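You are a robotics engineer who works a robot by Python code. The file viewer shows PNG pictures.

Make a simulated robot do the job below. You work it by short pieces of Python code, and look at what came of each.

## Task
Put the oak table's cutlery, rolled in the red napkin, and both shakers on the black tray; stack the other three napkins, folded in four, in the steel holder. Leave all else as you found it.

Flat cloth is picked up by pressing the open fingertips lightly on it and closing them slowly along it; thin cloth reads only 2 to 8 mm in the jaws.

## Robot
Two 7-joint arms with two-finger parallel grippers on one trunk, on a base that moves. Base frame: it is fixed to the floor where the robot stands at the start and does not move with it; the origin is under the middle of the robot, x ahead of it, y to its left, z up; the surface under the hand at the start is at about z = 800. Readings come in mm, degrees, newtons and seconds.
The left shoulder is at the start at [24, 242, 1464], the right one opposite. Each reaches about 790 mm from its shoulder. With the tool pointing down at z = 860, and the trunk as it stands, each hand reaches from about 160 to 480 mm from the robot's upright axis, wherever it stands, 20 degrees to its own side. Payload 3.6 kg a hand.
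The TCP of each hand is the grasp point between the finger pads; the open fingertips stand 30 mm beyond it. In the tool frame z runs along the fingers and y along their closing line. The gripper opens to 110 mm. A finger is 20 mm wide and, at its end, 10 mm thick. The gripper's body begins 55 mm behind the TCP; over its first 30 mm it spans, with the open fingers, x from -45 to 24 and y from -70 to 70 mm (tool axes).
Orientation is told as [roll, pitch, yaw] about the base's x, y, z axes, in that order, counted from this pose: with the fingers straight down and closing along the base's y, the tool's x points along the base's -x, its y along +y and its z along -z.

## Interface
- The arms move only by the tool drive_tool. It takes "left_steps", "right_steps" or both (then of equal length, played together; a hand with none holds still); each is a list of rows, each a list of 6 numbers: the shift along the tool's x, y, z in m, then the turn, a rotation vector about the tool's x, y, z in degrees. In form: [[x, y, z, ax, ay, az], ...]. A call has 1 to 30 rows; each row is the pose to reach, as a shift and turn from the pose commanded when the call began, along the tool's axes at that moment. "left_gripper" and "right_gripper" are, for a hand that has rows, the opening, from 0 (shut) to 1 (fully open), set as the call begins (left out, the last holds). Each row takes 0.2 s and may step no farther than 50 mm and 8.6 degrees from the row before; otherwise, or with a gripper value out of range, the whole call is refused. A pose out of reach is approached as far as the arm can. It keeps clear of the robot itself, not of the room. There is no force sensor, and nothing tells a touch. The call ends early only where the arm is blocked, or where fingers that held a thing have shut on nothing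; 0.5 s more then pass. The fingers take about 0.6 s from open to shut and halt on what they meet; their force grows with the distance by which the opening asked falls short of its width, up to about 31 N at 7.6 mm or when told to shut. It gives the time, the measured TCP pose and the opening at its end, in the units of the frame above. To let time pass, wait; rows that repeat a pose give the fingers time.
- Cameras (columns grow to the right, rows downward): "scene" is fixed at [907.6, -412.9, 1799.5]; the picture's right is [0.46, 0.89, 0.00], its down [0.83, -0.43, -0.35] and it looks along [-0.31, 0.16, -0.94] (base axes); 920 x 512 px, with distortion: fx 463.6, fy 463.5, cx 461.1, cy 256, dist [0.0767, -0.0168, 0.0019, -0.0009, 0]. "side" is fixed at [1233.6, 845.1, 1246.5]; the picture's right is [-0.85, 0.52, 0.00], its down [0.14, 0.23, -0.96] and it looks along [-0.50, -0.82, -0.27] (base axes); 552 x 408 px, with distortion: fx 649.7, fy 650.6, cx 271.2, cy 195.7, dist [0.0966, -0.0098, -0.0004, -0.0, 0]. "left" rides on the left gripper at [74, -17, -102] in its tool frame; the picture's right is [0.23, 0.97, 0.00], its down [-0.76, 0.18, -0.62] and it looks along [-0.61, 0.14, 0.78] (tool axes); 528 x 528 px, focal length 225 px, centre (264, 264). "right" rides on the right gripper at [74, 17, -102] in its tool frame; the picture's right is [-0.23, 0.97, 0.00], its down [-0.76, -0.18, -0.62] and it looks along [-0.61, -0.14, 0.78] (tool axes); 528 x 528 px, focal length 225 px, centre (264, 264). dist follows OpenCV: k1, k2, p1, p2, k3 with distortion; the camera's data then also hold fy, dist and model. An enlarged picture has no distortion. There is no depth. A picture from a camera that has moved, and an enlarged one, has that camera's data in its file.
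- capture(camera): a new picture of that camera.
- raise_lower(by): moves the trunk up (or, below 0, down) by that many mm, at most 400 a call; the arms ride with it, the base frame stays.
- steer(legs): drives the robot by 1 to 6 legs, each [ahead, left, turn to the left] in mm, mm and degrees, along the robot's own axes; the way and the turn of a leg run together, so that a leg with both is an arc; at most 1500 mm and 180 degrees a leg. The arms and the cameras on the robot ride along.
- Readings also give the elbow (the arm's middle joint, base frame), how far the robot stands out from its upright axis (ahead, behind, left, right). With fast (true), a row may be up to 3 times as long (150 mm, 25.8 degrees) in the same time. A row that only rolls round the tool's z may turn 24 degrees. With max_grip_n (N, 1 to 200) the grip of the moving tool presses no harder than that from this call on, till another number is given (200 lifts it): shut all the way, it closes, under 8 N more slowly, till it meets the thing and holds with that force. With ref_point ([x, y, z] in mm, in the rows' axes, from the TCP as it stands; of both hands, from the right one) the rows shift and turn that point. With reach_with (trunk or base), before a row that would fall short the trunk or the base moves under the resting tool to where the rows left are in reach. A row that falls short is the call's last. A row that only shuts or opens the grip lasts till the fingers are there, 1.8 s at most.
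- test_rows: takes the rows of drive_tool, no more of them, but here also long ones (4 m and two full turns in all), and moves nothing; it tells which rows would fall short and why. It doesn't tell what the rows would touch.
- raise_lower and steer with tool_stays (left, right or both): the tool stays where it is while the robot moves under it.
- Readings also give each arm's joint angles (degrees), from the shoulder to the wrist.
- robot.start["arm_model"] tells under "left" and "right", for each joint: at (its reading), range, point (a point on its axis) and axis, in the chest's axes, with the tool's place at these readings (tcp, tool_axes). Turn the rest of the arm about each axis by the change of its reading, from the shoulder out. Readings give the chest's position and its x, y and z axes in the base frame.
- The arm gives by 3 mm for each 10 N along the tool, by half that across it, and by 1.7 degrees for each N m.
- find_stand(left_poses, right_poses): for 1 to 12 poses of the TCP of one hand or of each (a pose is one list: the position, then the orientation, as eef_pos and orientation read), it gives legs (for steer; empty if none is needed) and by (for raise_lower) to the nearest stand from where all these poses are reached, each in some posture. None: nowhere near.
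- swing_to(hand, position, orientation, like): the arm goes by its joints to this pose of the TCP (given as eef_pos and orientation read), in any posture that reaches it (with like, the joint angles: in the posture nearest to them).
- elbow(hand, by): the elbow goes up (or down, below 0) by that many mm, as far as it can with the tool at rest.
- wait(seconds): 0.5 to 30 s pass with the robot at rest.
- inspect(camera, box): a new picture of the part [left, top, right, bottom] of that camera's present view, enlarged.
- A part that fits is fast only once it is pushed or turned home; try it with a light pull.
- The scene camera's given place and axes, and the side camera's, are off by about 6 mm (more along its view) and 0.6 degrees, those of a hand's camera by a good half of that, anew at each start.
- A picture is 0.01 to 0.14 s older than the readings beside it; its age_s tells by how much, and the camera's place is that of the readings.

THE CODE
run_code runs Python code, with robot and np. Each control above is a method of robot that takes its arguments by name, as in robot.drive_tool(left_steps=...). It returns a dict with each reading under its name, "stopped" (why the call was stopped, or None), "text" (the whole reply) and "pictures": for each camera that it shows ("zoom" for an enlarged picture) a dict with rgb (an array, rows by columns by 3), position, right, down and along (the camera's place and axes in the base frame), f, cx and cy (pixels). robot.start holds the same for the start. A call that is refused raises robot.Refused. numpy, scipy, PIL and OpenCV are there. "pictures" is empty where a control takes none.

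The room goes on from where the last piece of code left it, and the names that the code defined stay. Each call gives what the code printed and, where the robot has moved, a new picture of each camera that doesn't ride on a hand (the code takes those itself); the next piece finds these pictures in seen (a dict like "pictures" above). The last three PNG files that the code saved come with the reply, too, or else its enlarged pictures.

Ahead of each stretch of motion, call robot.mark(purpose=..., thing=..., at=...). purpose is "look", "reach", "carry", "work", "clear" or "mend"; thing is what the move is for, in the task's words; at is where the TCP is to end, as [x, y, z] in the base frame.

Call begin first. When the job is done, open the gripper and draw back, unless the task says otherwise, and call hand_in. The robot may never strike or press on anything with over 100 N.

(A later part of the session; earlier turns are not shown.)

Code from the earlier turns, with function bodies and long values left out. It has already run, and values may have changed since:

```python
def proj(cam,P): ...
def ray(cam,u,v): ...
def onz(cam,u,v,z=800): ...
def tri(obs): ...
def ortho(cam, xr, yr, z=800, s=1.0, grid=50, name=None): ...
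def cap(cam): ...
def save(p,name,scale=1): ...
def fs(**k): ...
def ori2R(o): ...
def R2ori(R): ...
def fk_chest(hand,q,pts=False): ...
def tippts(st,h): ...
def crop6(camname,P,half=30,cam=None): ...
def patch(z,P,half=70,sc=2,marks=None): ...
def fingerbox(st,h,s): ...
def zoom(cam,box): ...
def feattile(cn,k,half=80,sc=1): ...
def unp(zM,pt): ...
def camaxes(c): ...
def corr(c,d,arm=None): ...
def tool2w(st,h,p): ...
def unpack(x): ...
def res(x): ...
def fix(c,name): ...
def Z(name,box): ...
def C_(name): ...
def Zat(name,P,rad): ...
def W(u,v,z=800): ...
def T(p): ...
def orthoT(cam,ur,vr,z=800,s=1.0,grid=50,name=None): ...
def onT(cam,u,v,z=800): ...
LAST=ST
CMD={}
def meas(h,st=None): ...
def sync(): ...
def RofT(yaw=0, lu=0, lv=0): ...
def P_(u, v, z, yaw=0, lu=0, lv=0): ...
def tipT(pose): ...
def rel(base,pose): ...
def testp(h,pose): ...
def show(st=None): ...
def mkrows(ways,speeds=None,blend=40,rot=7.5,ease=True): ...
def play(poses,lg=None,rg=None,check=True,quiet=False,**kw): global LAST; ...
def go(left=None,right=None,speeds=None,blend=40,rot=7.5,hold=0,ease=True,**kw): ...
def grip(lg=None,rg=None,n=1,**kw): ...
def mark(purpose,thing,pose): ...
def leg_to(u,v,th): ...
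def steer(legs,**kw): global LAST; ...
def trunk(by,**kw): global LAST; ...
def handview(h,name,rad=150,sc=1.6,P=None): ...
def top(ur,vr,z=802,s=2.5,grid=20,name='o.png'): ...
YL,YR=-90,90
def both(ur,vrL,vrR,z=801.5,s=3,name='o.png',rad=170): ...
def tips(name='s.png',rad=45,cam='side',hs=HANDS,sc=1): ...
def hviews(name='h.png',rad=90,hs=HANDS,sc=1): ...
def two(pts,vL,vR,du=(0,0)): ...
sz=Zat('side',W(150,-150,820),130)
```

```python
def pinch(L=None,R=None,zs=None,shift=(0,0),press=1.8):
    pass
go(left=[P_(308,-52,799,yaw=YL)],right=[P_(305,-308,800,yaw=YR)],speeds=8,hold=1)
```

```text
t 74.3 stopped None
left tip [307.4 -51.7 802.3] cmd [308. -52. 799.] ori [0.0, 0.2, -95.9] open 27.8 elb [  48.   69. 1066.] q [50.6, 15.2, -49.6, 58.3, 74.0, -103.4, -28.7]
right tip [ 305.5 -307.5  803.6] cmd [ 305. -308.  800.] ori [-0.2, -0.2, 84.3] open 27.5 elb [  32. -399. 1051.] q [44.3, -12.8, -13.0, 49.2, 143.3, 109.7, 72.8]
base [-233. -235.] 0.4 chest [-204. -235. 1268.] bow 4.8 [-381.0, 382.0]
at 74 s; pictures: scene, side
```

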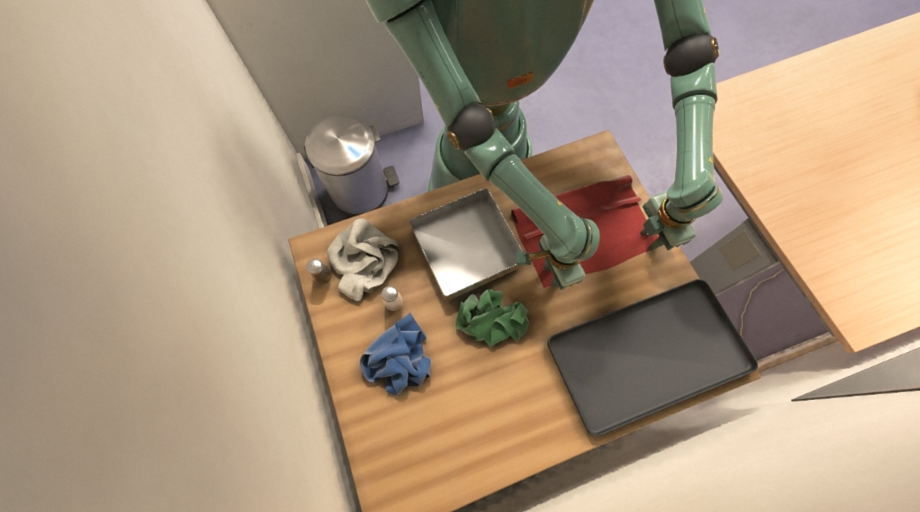

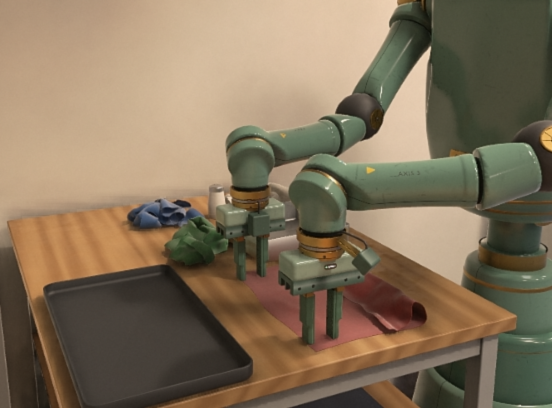

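```python
ps=mkrows({'left':[P_(299,-52,800.5,yaw=YL)],'right':[P_(296,-308,801.8,yaw=YR)]},speeds=3.1,ease=False)
for h in ps: ps[h]+=[ps[h][-1]]*2
play(ps,lg=0,rg=0,max_grip_n=7.5,quiet=True)
grip(lg=0,rg=0,n=2,max_grip_n=200)
hviews(rad=90)
if min(LAST['left_opening'],LAST['right_opening'])>1.0:
    mark('work','red napkin',P_(88,-302,815,yaw=90,lu=30))
    pts=[(285,835,0),(235,880,6),(165,885,16),(115,850,26)]
    go(left=[P_(u+2,-50,z,yaw=YL,lu=l) for u,z,l in pts],right=[P_(u,-305,z,yaw=YR,lu=l) for u,z,l in pts],speeds=20,blend=35)
    sz=Zat('side',W(150,-150,820),130); save(sz,'s.png',1.6)
    zz=top((0,340),(-350,0),z=812,s=2)
```

```text
t 77.2 stopped None
left tip [298.4 -52.1 802. ] cmd [299.  -52.  800.5] ori [0.1, 0.0, -96.0] open 1.9 elb [  41.   77. 1061.] q [49.0, 16.7, -49.6, 62.3, 74.6, -104.6, -26.6]
right tip [ 296.9 -307.9  803.5] cmd [ 296.  -308.   801.8] ori [0.0, 0.1, 84.2] open 1.9 elb [  25. -406. 1042.] q [42.3, -11.3, -16.4, 53.3, 144.4, 112.5, 73.2]
base [-233. -235.] 0.4 chest [-203. -234. 1268.] bow 4.9 [-381.0, 382.0]
t 80.4 stopped None
left tip [115.8 -51.1 851.5] cmd [117. -50. 850.] ori [25.9, -0.1, -96.2] open 1.9 elb [-112.  207. 1037.] q [18.7, 44.1, -56.8, 130.9, 44.4, -104.5, 8.1]
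right tip [ 114.3 -304.2  850.4] cmd [ 115. -305.  850.] ori [-25.8, -0.1, 84.4] open 1.9 elb [-184. -489.  954.] q [0.4, 5.8, -41.2, 122.2, 125.5, 116.6, 88.7]
base [-233. -235.] 0.4 chest [-202. -234. 1268.] bow 4.9 [-381.0, 382.0]
at 80 s; pictures: scene, side, h.png, s.png, o.png
```

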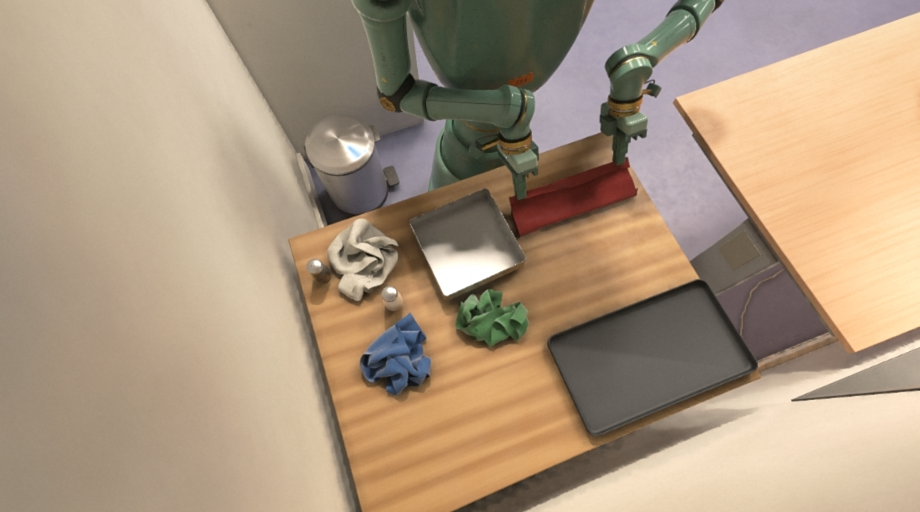

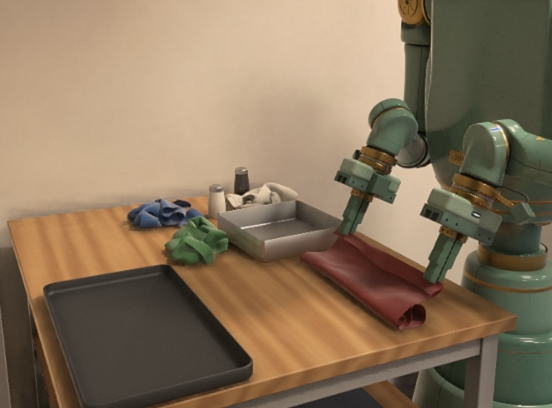

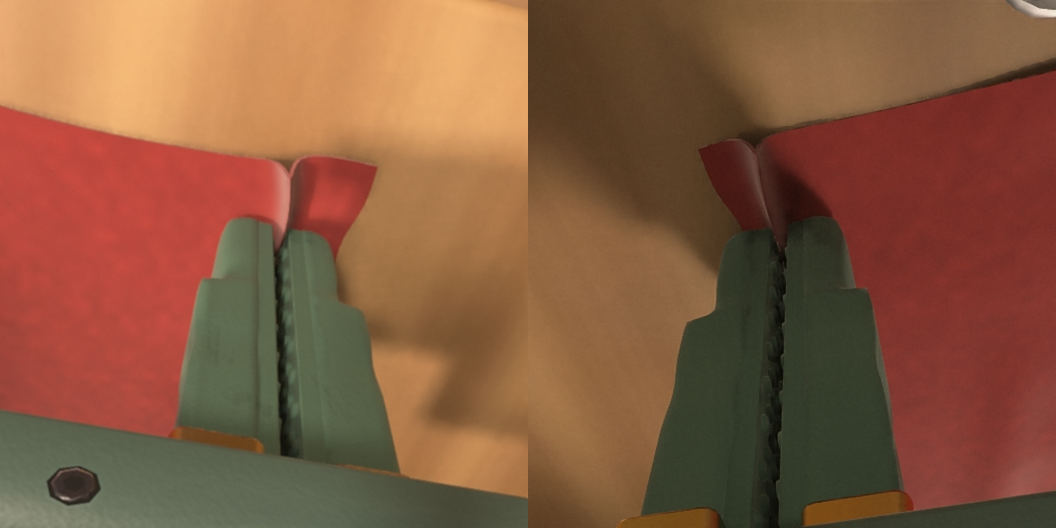

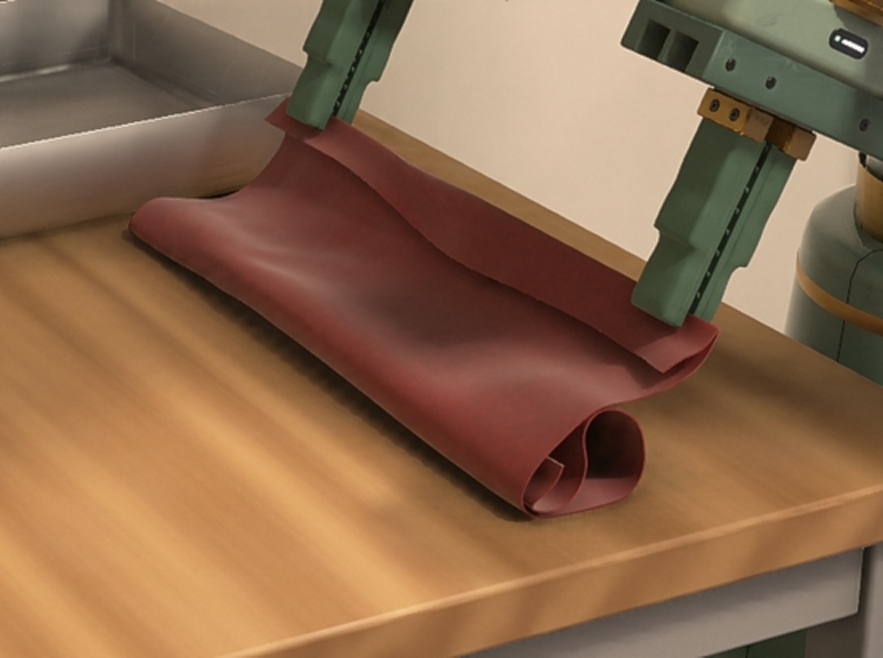

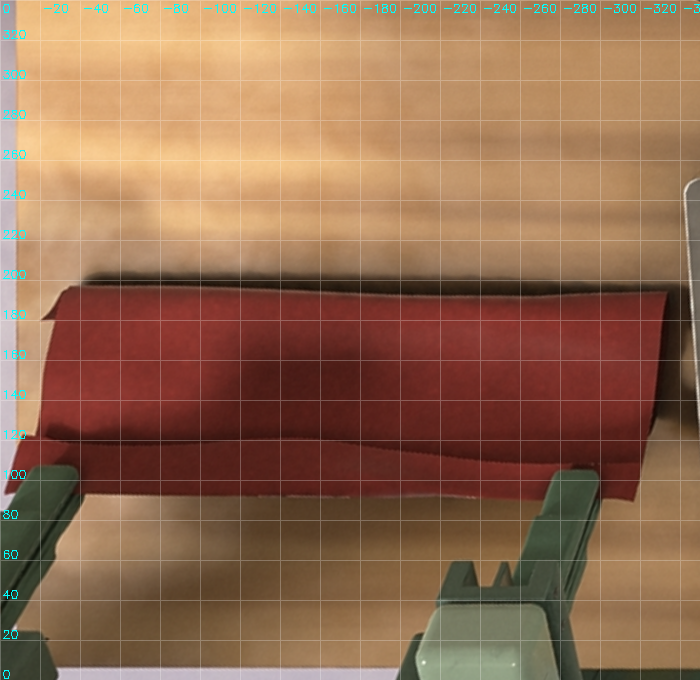

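```python
pts=[(92,836,24),(76,814,22)]
go(left=[P_(u+2,-50,z,yaw=YL,lu=l) for u,z,l in pts],right=[P_(u,-305,z,yaw=YR,lu=l) for u,z,l in pts],speeds=11,blend=15)
sz=Zat('side',W(130,-150,820),130); save(sz,'s.png',1.6)
zz=top((0,240),(-350,0),z=812,s=2.4)
```

```text
t 82.1 stopped None
left tip [ 76.1 -50.8 814.8] cmd [ 78. -50. 814.] ori [22.2, -0.1, -96.1] open 1.9 elb [-133.  210. 1033.] q [13.9, 44.9, -59.8, 129.5, 39.8, -100.6, 8.6]
right tip [  75.3 -304.5  814. ] cmd [  76. -305.  814.] ori [-22.0, -0.2, 84.3] open 1.9 elb [-215. -497.  955.] q [-5.2, 7.3, -42.1, 120.7, 127.6, 111.7, 93.3]
base [-233. -235.] 0.4 chest [-203. -234. 1267.] bow 4.9 [-381.0, 382.0]
at 82 s; pictures: scene, side, s.png, o.png
```

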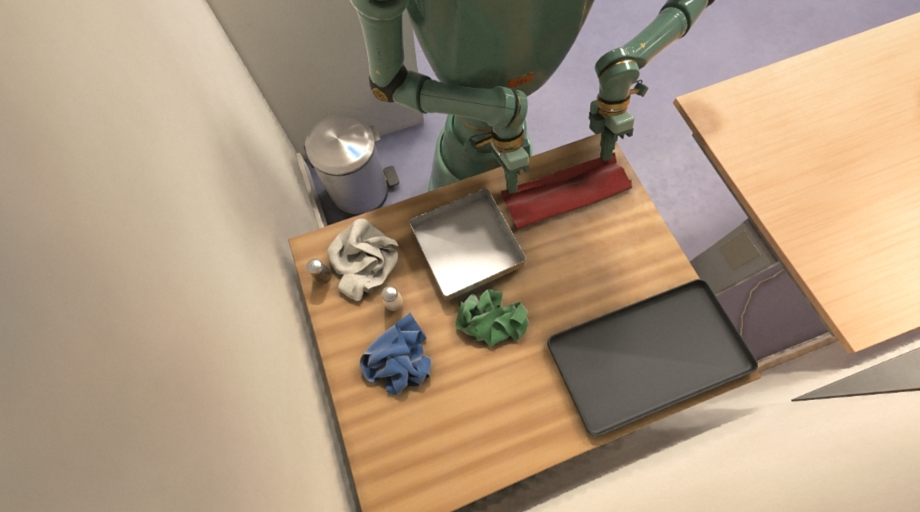

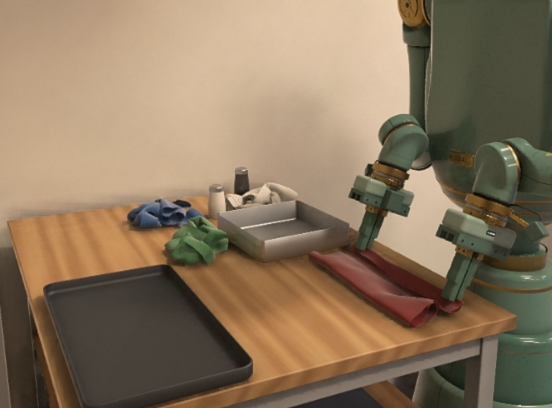

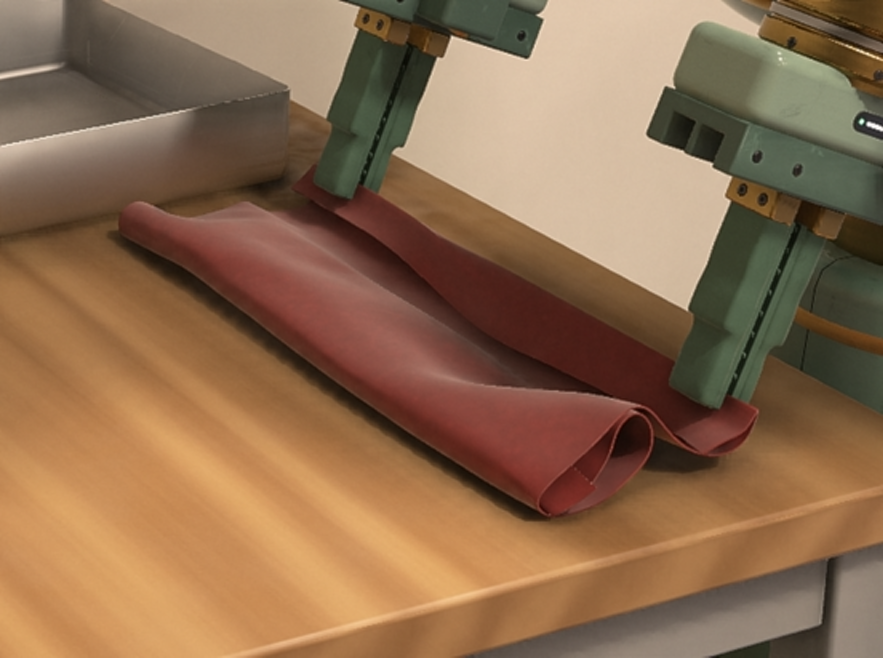

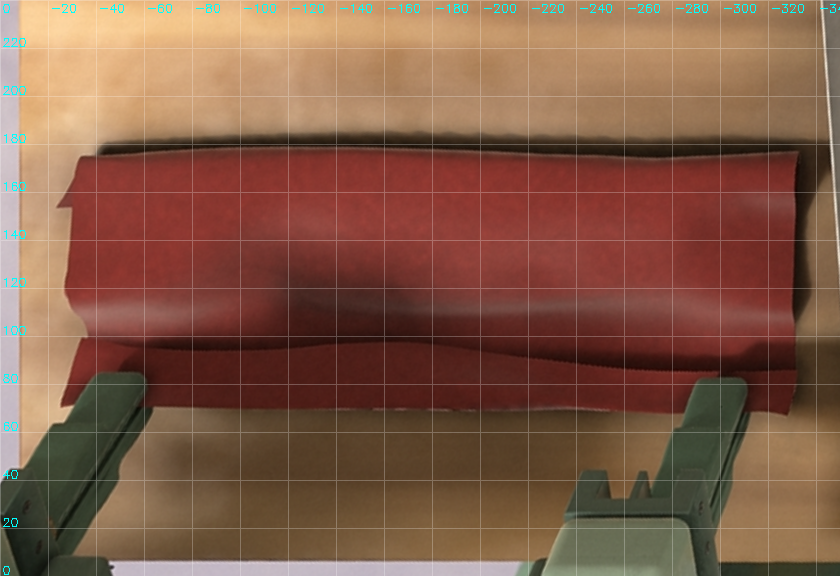

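```python
grip(lg=16,rg=16,quiet=True)
mark('reach','rolled cutlery',P_(142,-258,804,yaw=90))
go(left=[P_(62,-50,845,yaw=YL,lu=18)],right=[P_(60,-305,845,yaw=YR,lu=18)],speeds=22,quiet=True,ease=False)
go(left=[P_(85,-70,865,yaw=YL,lu=10),P_(140,-112,858,yaw=YL)],right=[P_(85,-290,865,yaw=YR,lu=10),P_(140,-260,858,yaw=YR)],speeds=30,blend=25,lg=96,rg=96)
sz=Zat('side',W(130,-150,820),130); save(sz,'s.png',1.6)
zz=top((0,240),(-350,0),z=812,s=2.4)
hviews(rad=200)
```

```text
t 85.2 stopped None
left tip [ 138.6 -112.5  859.1] cmd [ 140. -112.  858.] ori [-0.2, -0.1, -95.7] open 96.4 elb [ -22.  121. 1024.] q [35.2, 25.6, -53.6, 110.0, 90.3, -133.7, 18.8]
right tip [ 140.1 -260.   858.5] cmd [ 140. -260.  858.] ori [0.2, 0.0, 84.0] open 96.4 elb [ -61. -441.  980.] q [23.5, -2.9, -39.0, 99.8, 123.1, 156.6, 65.7]
base [-233. -235.] 0.4 chest [-203. -235. 1268.] bow 4.9 [-381.0, 382.0]
at 85 s; pictures: scene, side, s.png, o.png, h.png
```

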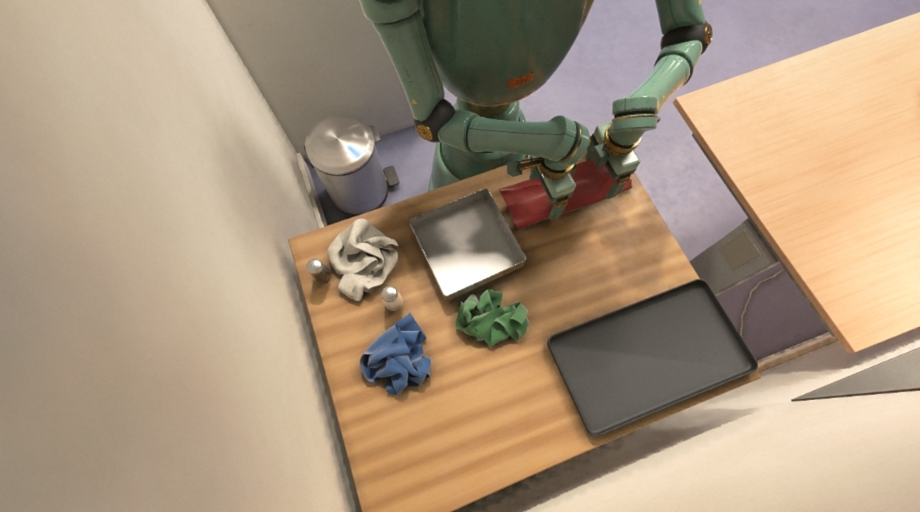

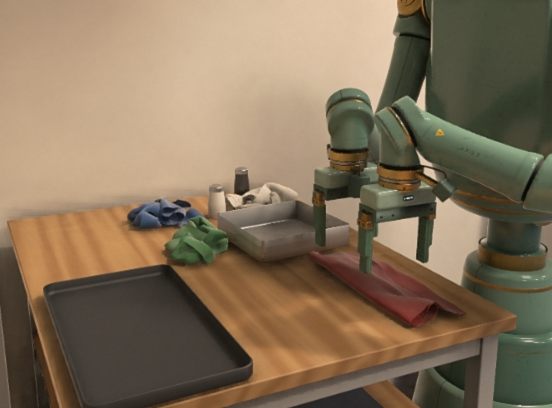

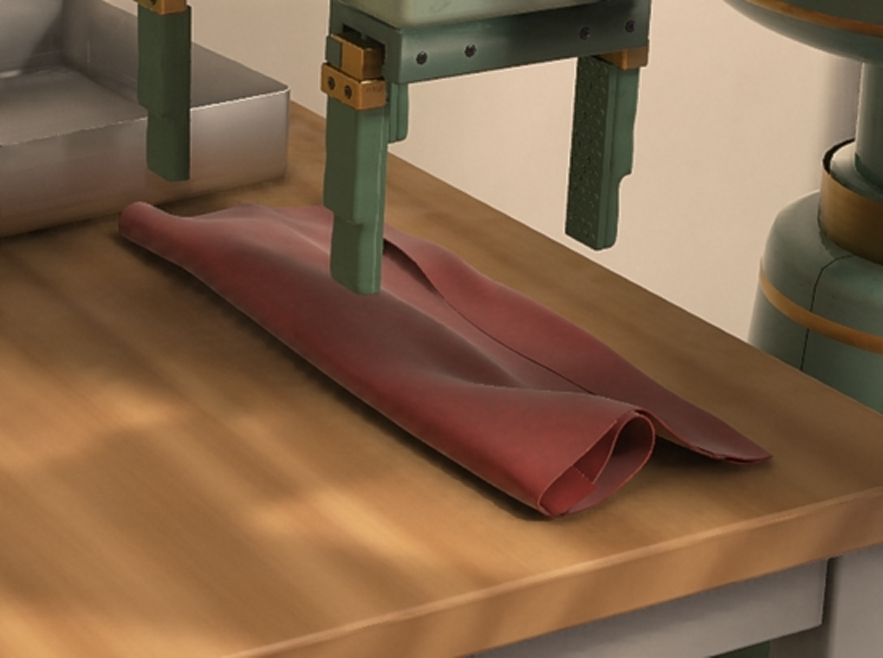

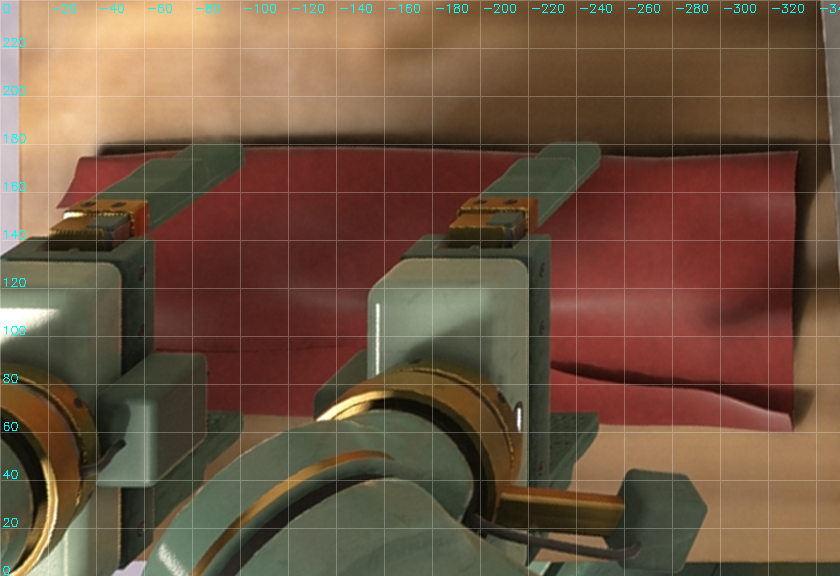

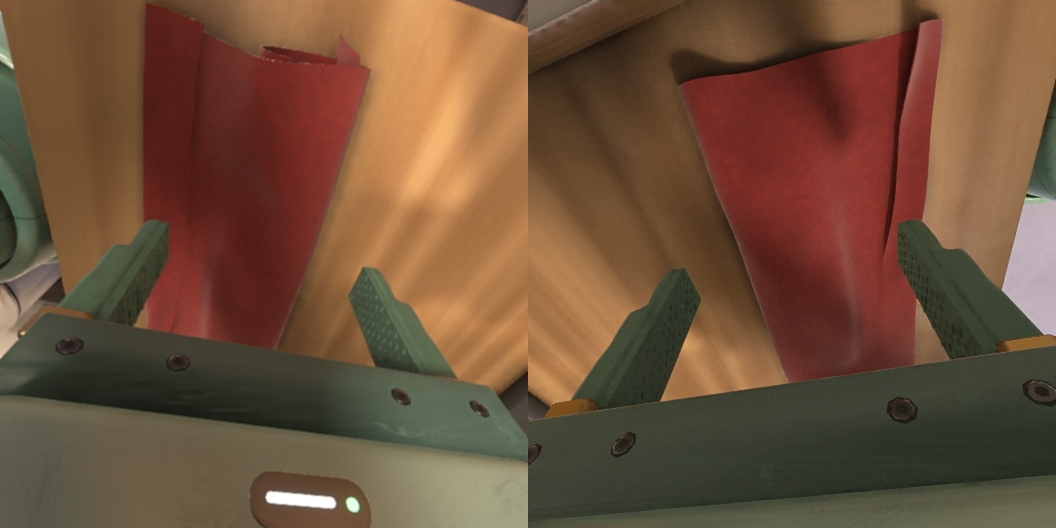

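```python
go(left=[P_(142,-113,802.7,yaw=YL)],right=[P_(143,-263,803.8,yaw=YR)],speeds=16,lg=90,rg=90)
grip(lg=0,rg=0,n=6,max_grip_n=12)
sz=Zat('side',W(130,-150,820),130); save(sz,'s.png',1.6)
hviews(rad=200)
```

```text
t 86.7 stopped None
left tip [ 141.8 -113.5  803.8] cmd [ 142.  -113.   802.7] ori [-0.1, -0.1, -95.8] open 90.5 elb [ -43.  110. 1006.] q [30.1, 23.2, -52.9, 101.9, 76.1, -121.6, 5.5]
right tip [ 142.9 -263.6  804.1] cmd [ 143.  -263.   803.8] ori [0.2, 0.0, 84.1] open 89.4 elb [ -89. -428.  971.] q [18.0, -5.7, -34.3, 92.3, 132.3, 135.5, 75.1]
base [-233. -235.] 0.4 chest [-202. -235. 1268.] bow 4.9 [-381.0, 382.0]
t 92.0 stopped None
left tip [ 142.  -113.1  805.8] cmd [ 142.  -113.   802.7] ori [0.3, -0.1, -95.8] open 18.4 elb [ -42.  111. 1007.] q [30.2, 23.5, -53.0, 102.4, 76.0, -121.6, 5.7]
right tip [ 143.3 -263.4  803.8] cmd [ 143.  -263.   803.8] ori [0.1, 0.2, 84.1] open 45.1 elb [ -89. -427.  972.] q [18.0, -6.0, -34.2, 92.0, 131.9, 135.2, 75.1]
base [-233. -235.] 0.4 chest [-203. -235. 1268.] bow 4.9 [-381.0, 382.0]
at 93 s; pictures: scene, side, s.png, h.png
```

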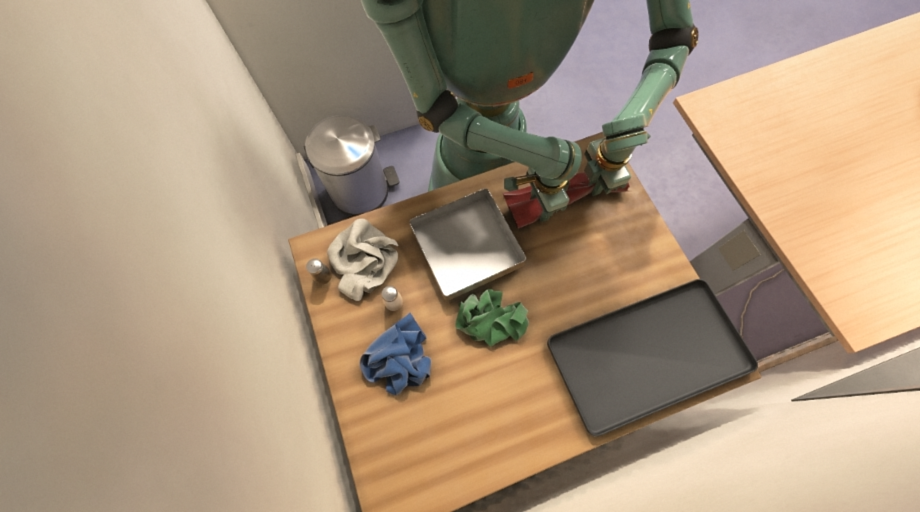

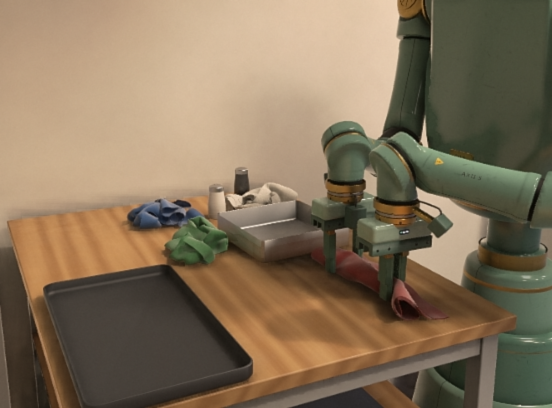

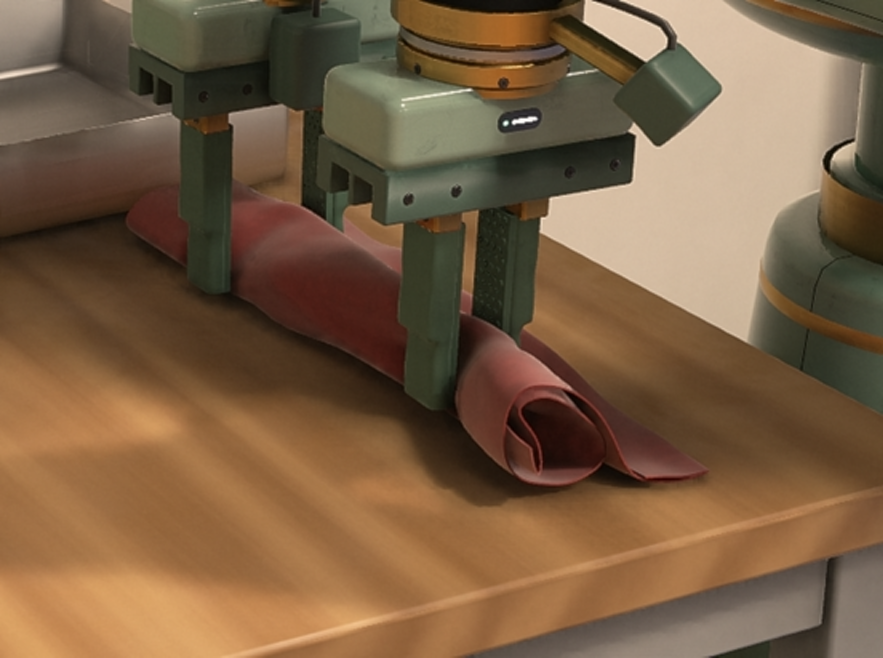

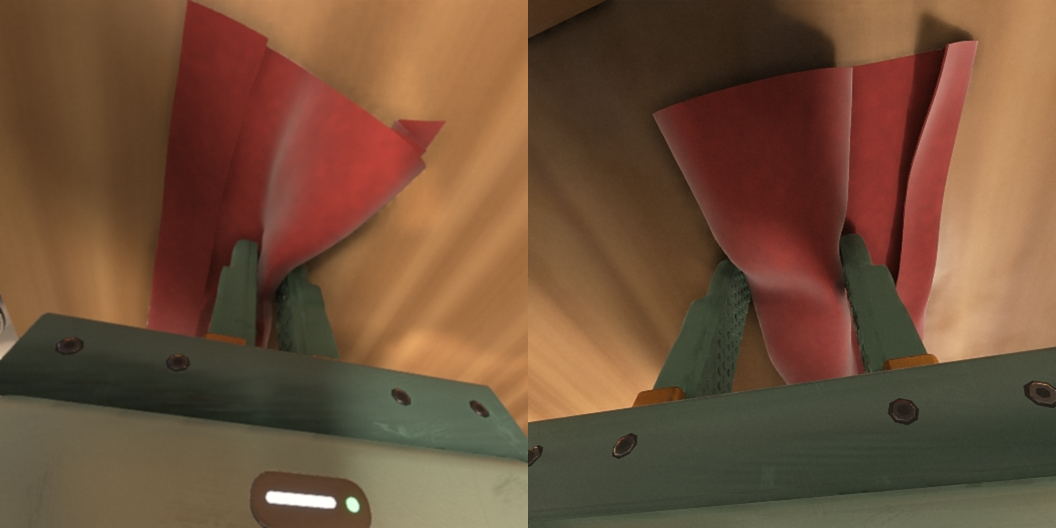

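```python
mark('carry','rolled cutlery',P_(540,-284,818,yaw=90,lu=30))
def rollpts(pts): return dict(left=[P_(u-1,-113+dv,z+1,yaw=YL,lu=l) for u,dv,z,l in pts],right=[P_(u,-263+dv,z,yaw=YR,lu=l) for u,dv,z,l in pts])
go(**rollpts([(146,0,835,0),(200,0,868,8)]),speeds=[14,25],blend=20)
sz=Zat('side',W(190,-150,840),150); save(sz,'s.png',1.6)
```

```text
time: 94.6
left_eef_pos: [586.0, 128.1, 878.1]
left_orientation: [2.8, 0.0, -95.5]
left_opening: 9.2
left_joint angles: [34.3, 23.2, -51.3, 105.6, 82.3, -129.4, 11.6]
left_elbow: [423.1, 368.9, 1018.0]
right_eef_pos: [571.7, -21.2, 875.9]
right_orientation: [-2.9, 0.3, 84.2]
right_opening: 22.7
right_joint angles: [23.8, -3.7, -37.2, 95.8, 130.2, 143.8, 72.7]
right_elbow: [330.9, -172.0, 980.9]
left joints allow a turn about the tool's z of: [180.0, -180.0]
right joints allow a turn about the tool's z of: [20.0, -270.0]
trunk travel left (down, up): [-381.0, 382.0]
robot x, y, heading: [179.4, 47.0, -5.5]
stands out: [450.0, 320.0, 410.0, 300.0]
chest position: [209.8, 44.8, 1267.6]
chest axes: [[0.9916, -0.0971, -0.085], [0.0974, 0.9952, 0.0], [0.0846, -0.0082, 0.9964]]
stopped in row 4 (right hand): the held thing left the tool; the commanded pose is now the measured one
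at 95 s; pictures: scene, side, s.png
```

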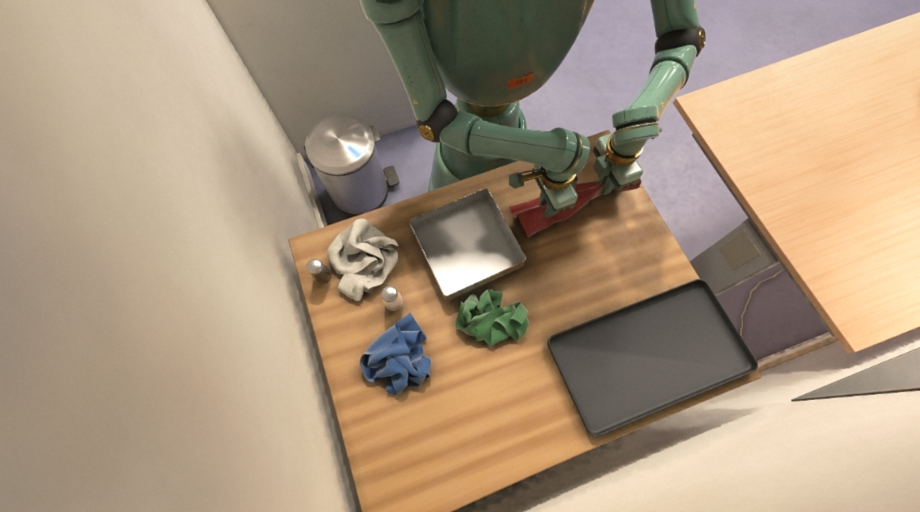

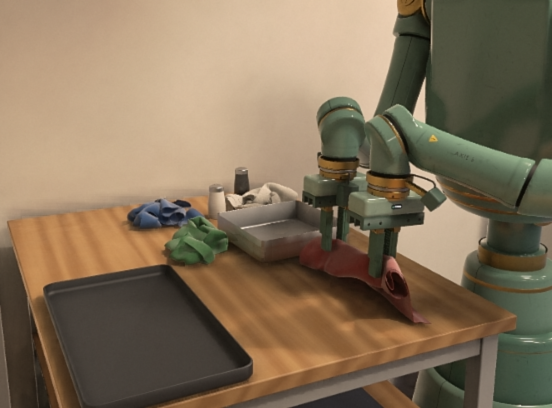

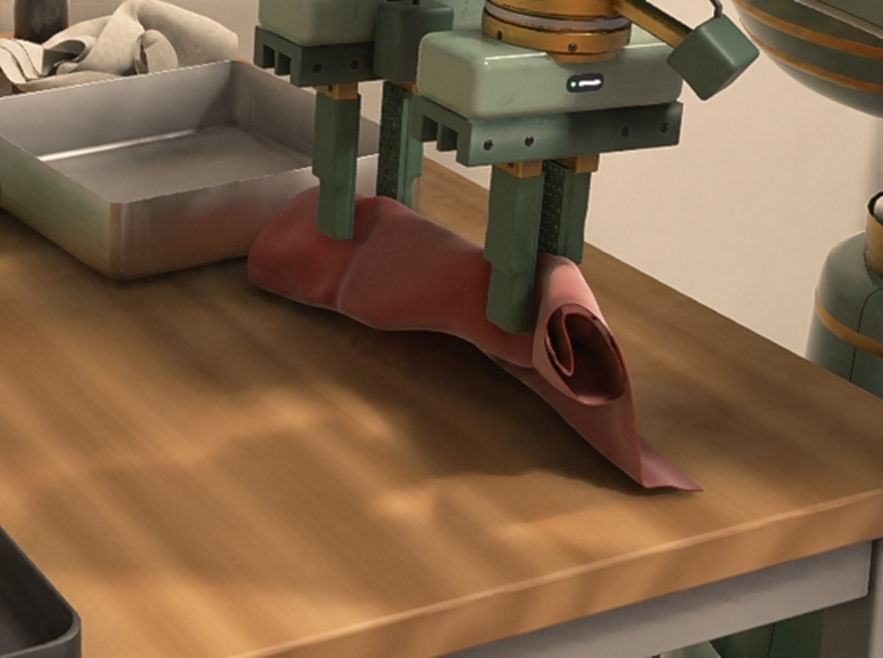

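```python
show()
r=robot.capture(camera='right'); print(r['text'])
hviews(rad=150)
sz=Zat('side',W(160,-270,830),70); save(sz,'s.png',1.6)
zz=Zat('scene',W(160,-200,830),150); save(zz,'o.png',1.3)
```

```text
t 94.6 stopped stopped in row 4 (right hand): the held thing left the tool; the commanded pose is now the measured one
left tip [ 164.9 -113.2  848.1] cmd [ 164.9 -113.2  848.1] ori [2.8, 0.0, -95.5] open 9.2 elb [ -23.  110. 1018.] q [34.3, 23.2, -51.3, 105.6, 82.3, -129.4, 11.6]
right tip [ 165.9 -263.4  845.9] cmd [ 165.9 -263.4  845.9] ori [-2.9, 0.3, 84.2] open 22.7 elb [ -60. -438.  981.] q [23.8, -3.7, -37.2, 95.8, 130.2, 143.8, 72.7]
base [-233. -235.] 0.4 chest [-202. -234. 1268.] bow 4.9 [-381.0, 382.0]
taken
at 96 s; pictures: h.png, s.png, o.png
```

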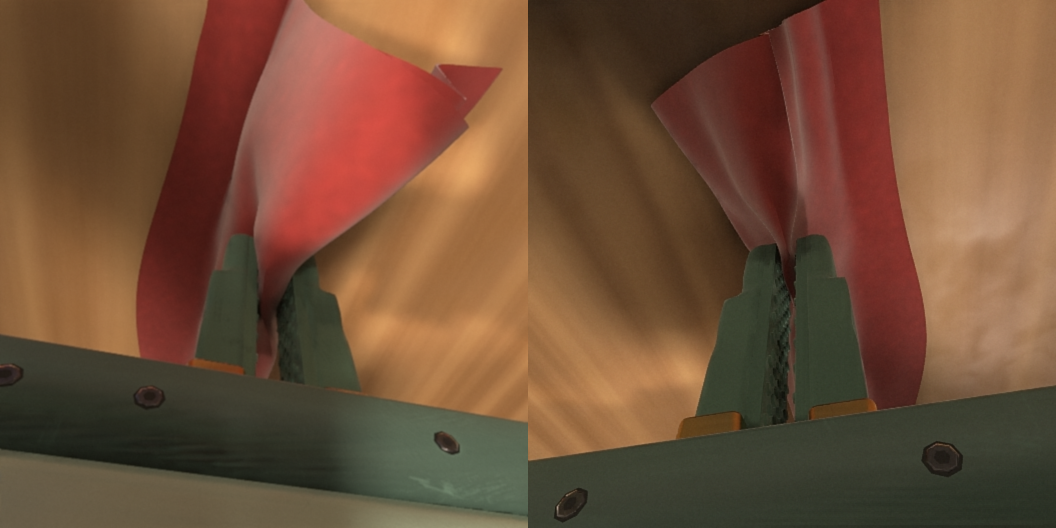

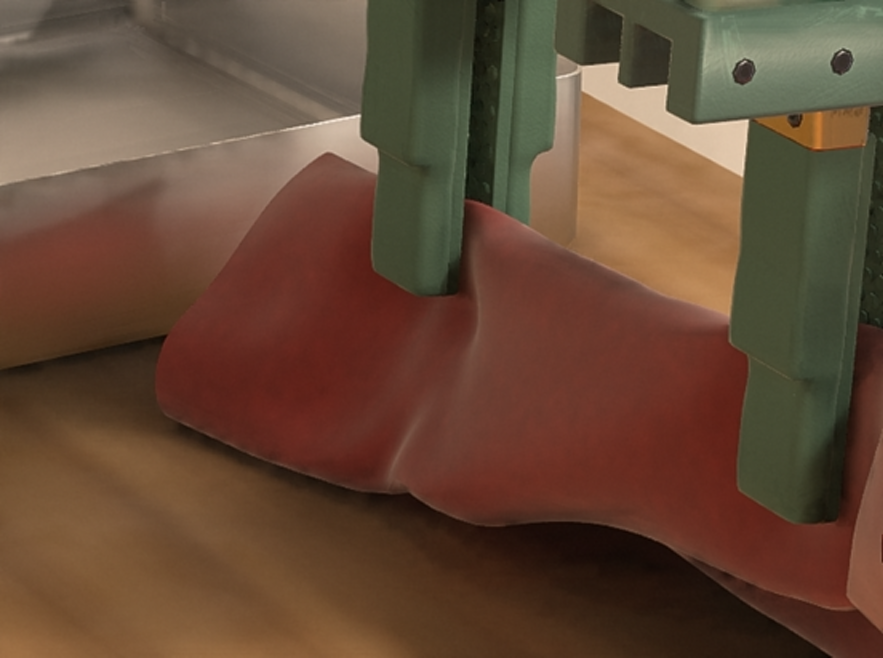

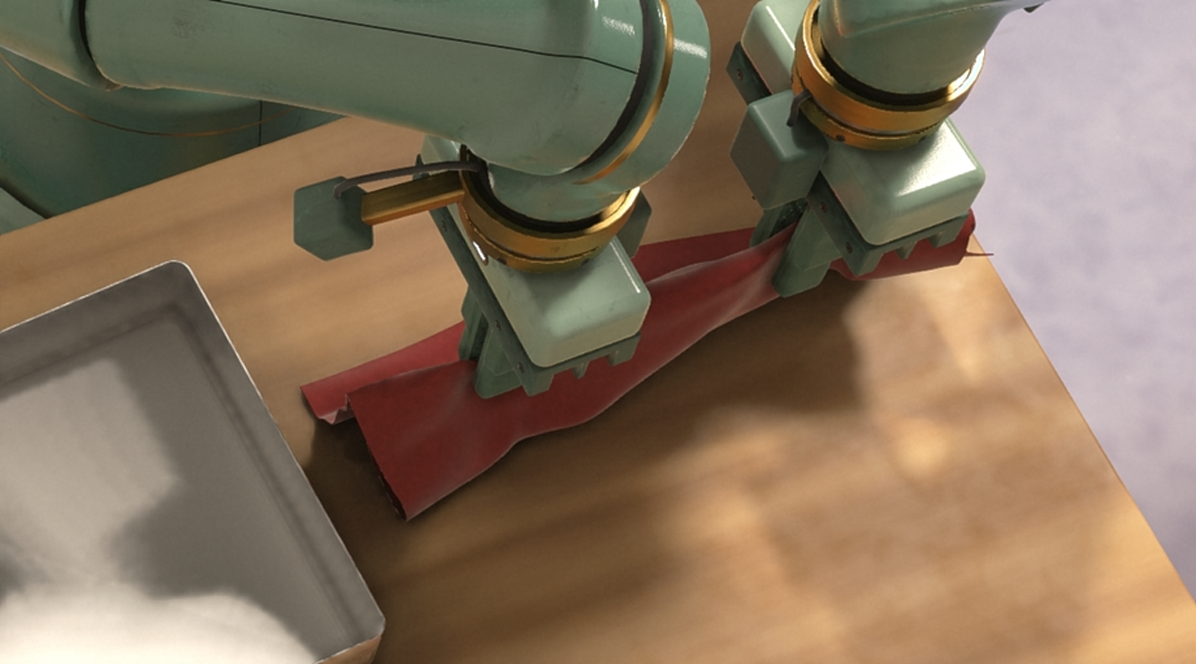

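```python
print(list(r.keys()))
LAST=robot.wait(seconds=0.5); show()
sz=Zat('side',W(160,-60,830),55); save(sz,'s.png',1.6)
zz=Zat('scene',W(160,-325,825),45); save(zz,'o.png',1.0)
```

```text
['stopped', 'text', 'taken', 'pictures']
t 96.7 stopped None
left tip [ 165.4 -113.4  847.9] cmd [ 164.9 -113.2  848.1] ori [3.0, 0.1, -95.0] open 10.0 elb [ -23.  110. 1018.] q [34.3, 23.1, -51.4, 105.5, 82.1, -129.4, 12.1]
right tip [ 165.5 -263.3  845.7] cmd [ 165.9 -263.4  845.9] ori [-2.8, 0.0, 84.5] open 5.4 elb [ -60. -438.  980.] q [23.7, -3.7, -37.0, 95.9, 130.4, 143.7, 72.3]
base [-233. -235.] 0.4 chest [-202. -234. 1268.] bow 4.9 [-381.0, 382.0]
at 97 s; pictures: scene, side, s.png, o.png
```

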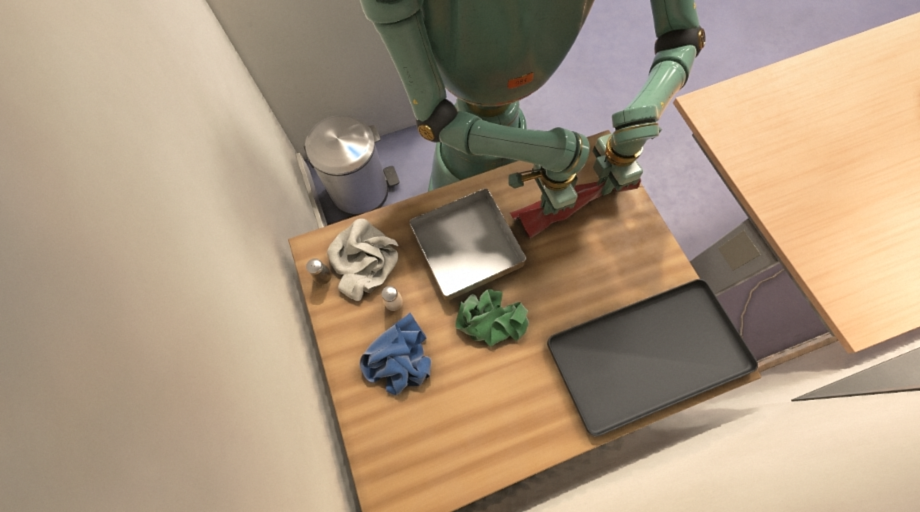

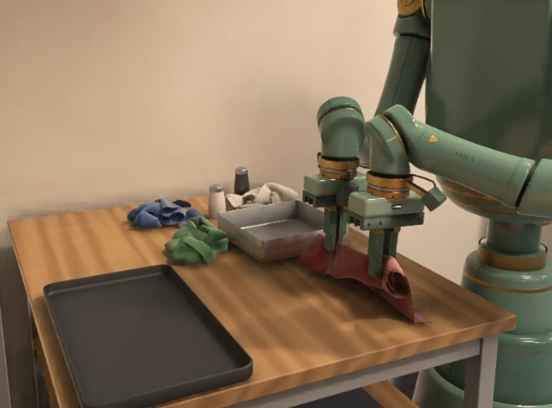

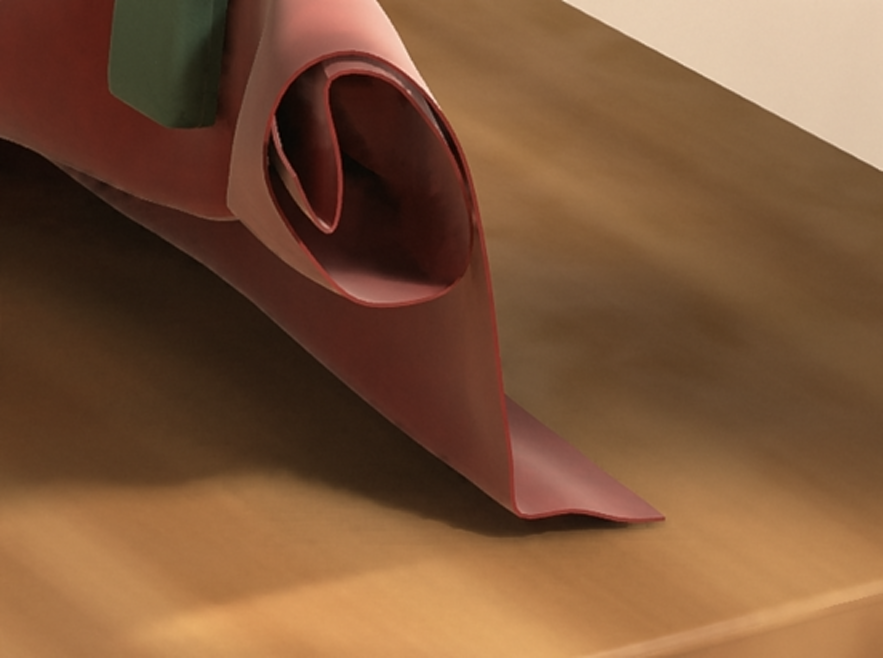

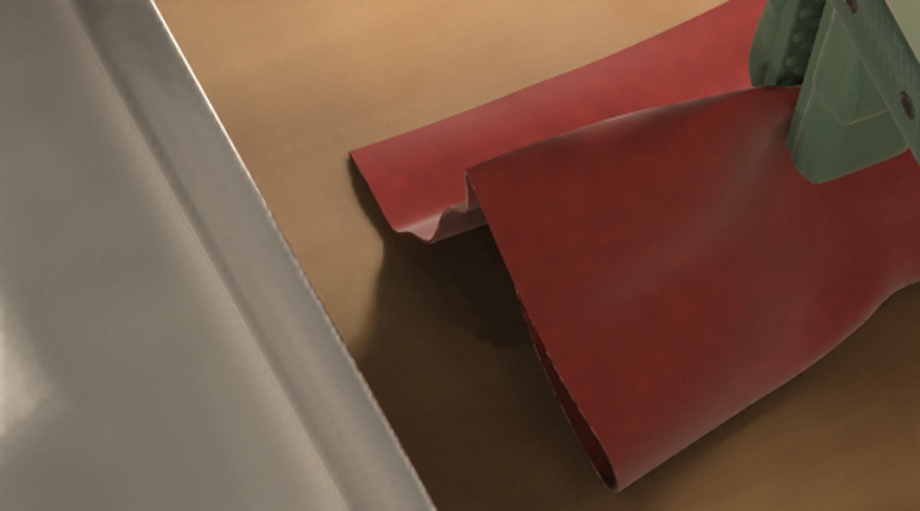

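```python
CMD['left']=P_(165,-113,848,yaw=YL,lu=3); CMD['right']=P_(166,-263,846,yaw=YR,lu=3)
sync()
grip(rg=0,n=1,max_grip_n=200)
go(**rollpts([(205,0,878,8)]),speeds=16)
sz=Zat('side',W(200,-180,840),130); save(sz,'s.png',1.6)
hviews(rad=150)
```

```text
t 97.3 stopped None
left tip [ 165.5 -113.1  847.9] cmd [ 165.4 -113.4  847.9] ori [3.0, 0.1, -95.0] open 10.0 elb [ -23.  110. 1018.] q [34.3, 23.1, -51.4, 105.5, 82.1, -129.4, 12.1]
right tip [ 165.3 -263.2  846. ] cmd [ 165.5 -263.3  845.7] ori [-2.7, 0.1, 84.3] open 4.9 elb [ -60. -438.  980.] q [23.8, -3.7, -37.1, 95.9, 130.2, 144.1, 72.4]
base [-233. -235.] 0.4 chest [-202. -234. 1268.] bow 4.9 [-381.0, 382.0]
t 99.0 stopped None
left tip [ 204.2 -112.6  879.4] cmd [ 204. -113.  879.] ori [7.6, -0.1, -95.8] open 10.3 elb [  -3.  107. 1031.] q [39.0, 22.5, -50.2, 104.5, 82.0, -129.6, 10.1]
right tip [ 204.4 -263.   877.4] cmd [ 205. -263.  878.] ori [-7.8, 0.3, 84.0] open 4.9 elb [ -36. -431.  992.] q [28.5, -5.0, -35.7, 94.9, 128.7, 143.6, 71.2]
base [-233. -235.] 0.4 chest [-202. -234. 1268.] bow 4.9 [-381.0, 382.0]
at 99 s; pictures: scene, side, s.png, h.png
```

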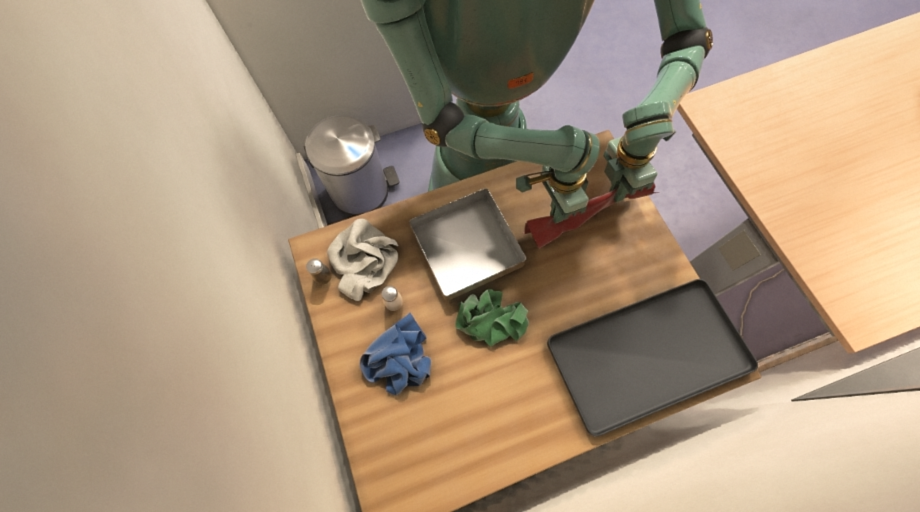

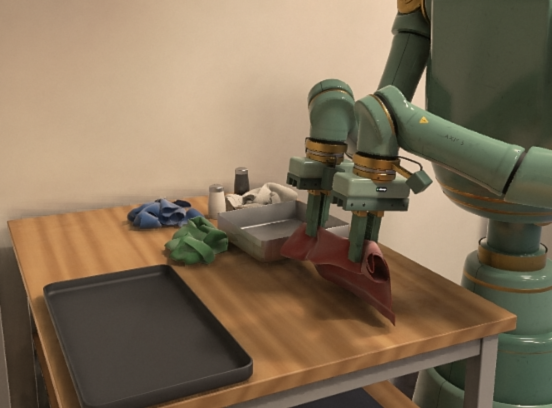

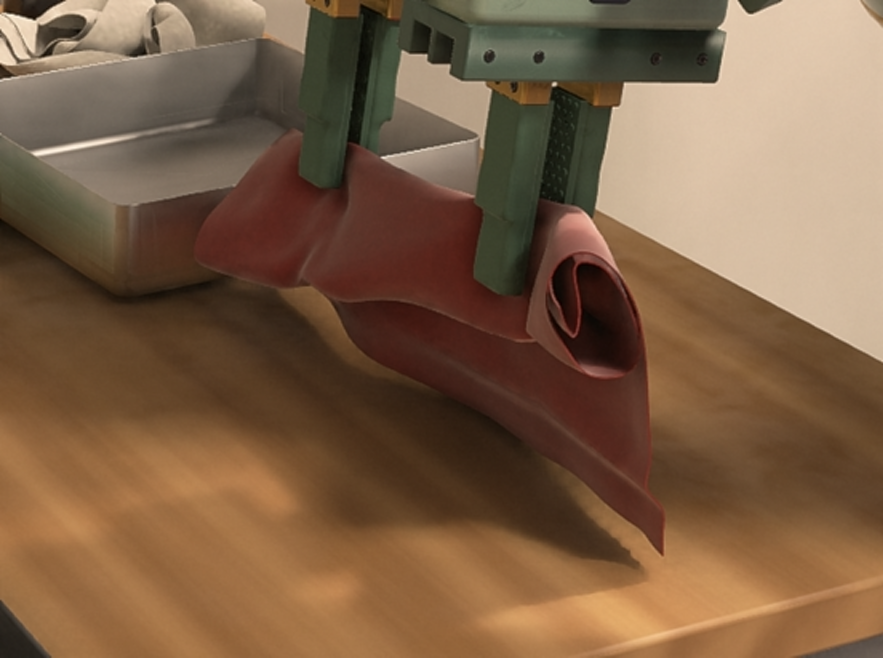

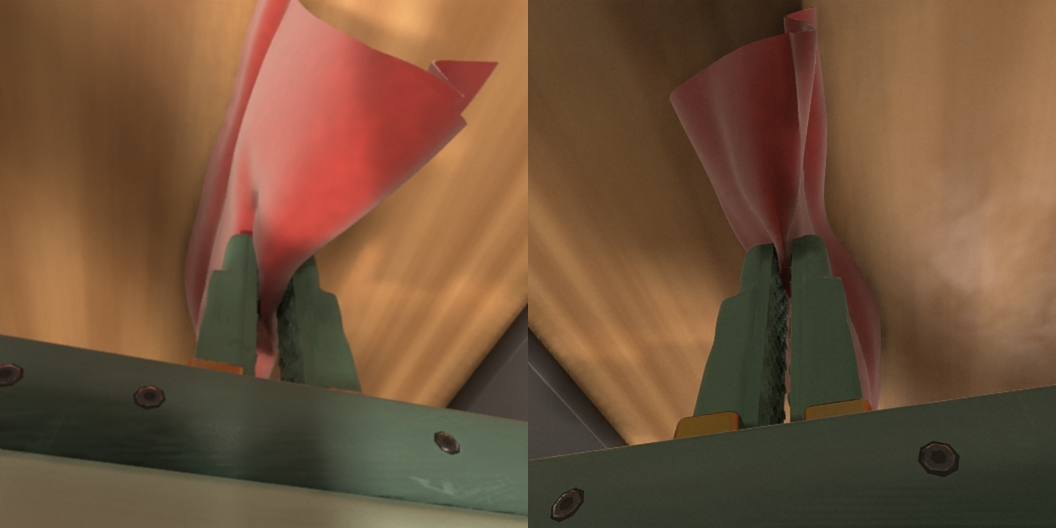

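```python
ok=go(**rollpts([(300,-8,915,18),(460,-18,920,35)]),speeds=30,blend=60)
if ok:
    trunk(-150,tool_stays='both')
    ps=mkrows(rollpts([(560,-18,905,48),(582,-18,884,51)]),speeds=22,blend=25)
    play(ps)
    sz=Zat('side',W(560,-200,840),170); save(sz,'s.png',1.6)
```

```text
t 101.7 stopped None
left tip [ 459.1 -129.5  921.1] cmd [ 459. -131.  921.] ori [34.9, 0.2, -95.9] open 10.5 elb [  85.   21. 1108.] q [61.2, 6.6, -53.1, 55.0, 44.8, -76.8, -28.6]
right tip [ 460.3 -284.3  919.7] cmd [ 460. -281.  920.] ori [-34.9, 0.6, 83.8] open 4.9 elb [  62. -383. 1094.] q [54.4, -15.9, -12.7, 45.7, 144.6, 76.4, 91.5]
base [-233. -235.] 0.4 chest [-202. -234. 1268.] bow 4.9 [-381.0, 382.0]
t 104.5 stopped None
left tip [ 459.6 -132.5  922.7] cmd [ 459.6 -132.5  922.7] ori [34.9, -0.2, -96.1] open 10.5 elb [140.  40. 974.] q [71.2, 9.4, -41.5, 82.0, 61.2, -115.5, -13.1]
right tip [ 460.9 -282.8  921.8] cmd [ 460.9 -282.8  921.8] ori [-35.1, 0.5, 83.9] open 4.6 elb [ 118. -399.  950.] q [64.1, -12.1, -21.3, 76.0, 134.5, 118.5, 73.5]
base [-233. -235.] 0.4 chest [-156. -234. 1120.] bow 12.4 [-231.0, 532.0]
t 106.3 stopped None
left tip [ 581.2 -128.2  883.9] cmd [ 581. -131.  885.] ori [51.0, -0.1, -95.5] open 10.3 elb [ 155.    8. 1002.] q [78.2, 4.1, -51.4, 48.8, 34.8, -65.8, -31.5]
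right tip [ 581.8 -282.7  881.5] cmd [ 582. -281.  884.] ori [-50.6, 0.1, 83.9] open 4.6 elb [ 139. -378.  998.] q [74.0, -17.1, -9.0, 37.7, 144.0, 62.3, 97.7]
base [-233. -235.] 0.4 chest [-155. -234. 1118.] bow 12.5 [-231.0, 532.0]
at 106 s; pictures: scene, side, s.png
```

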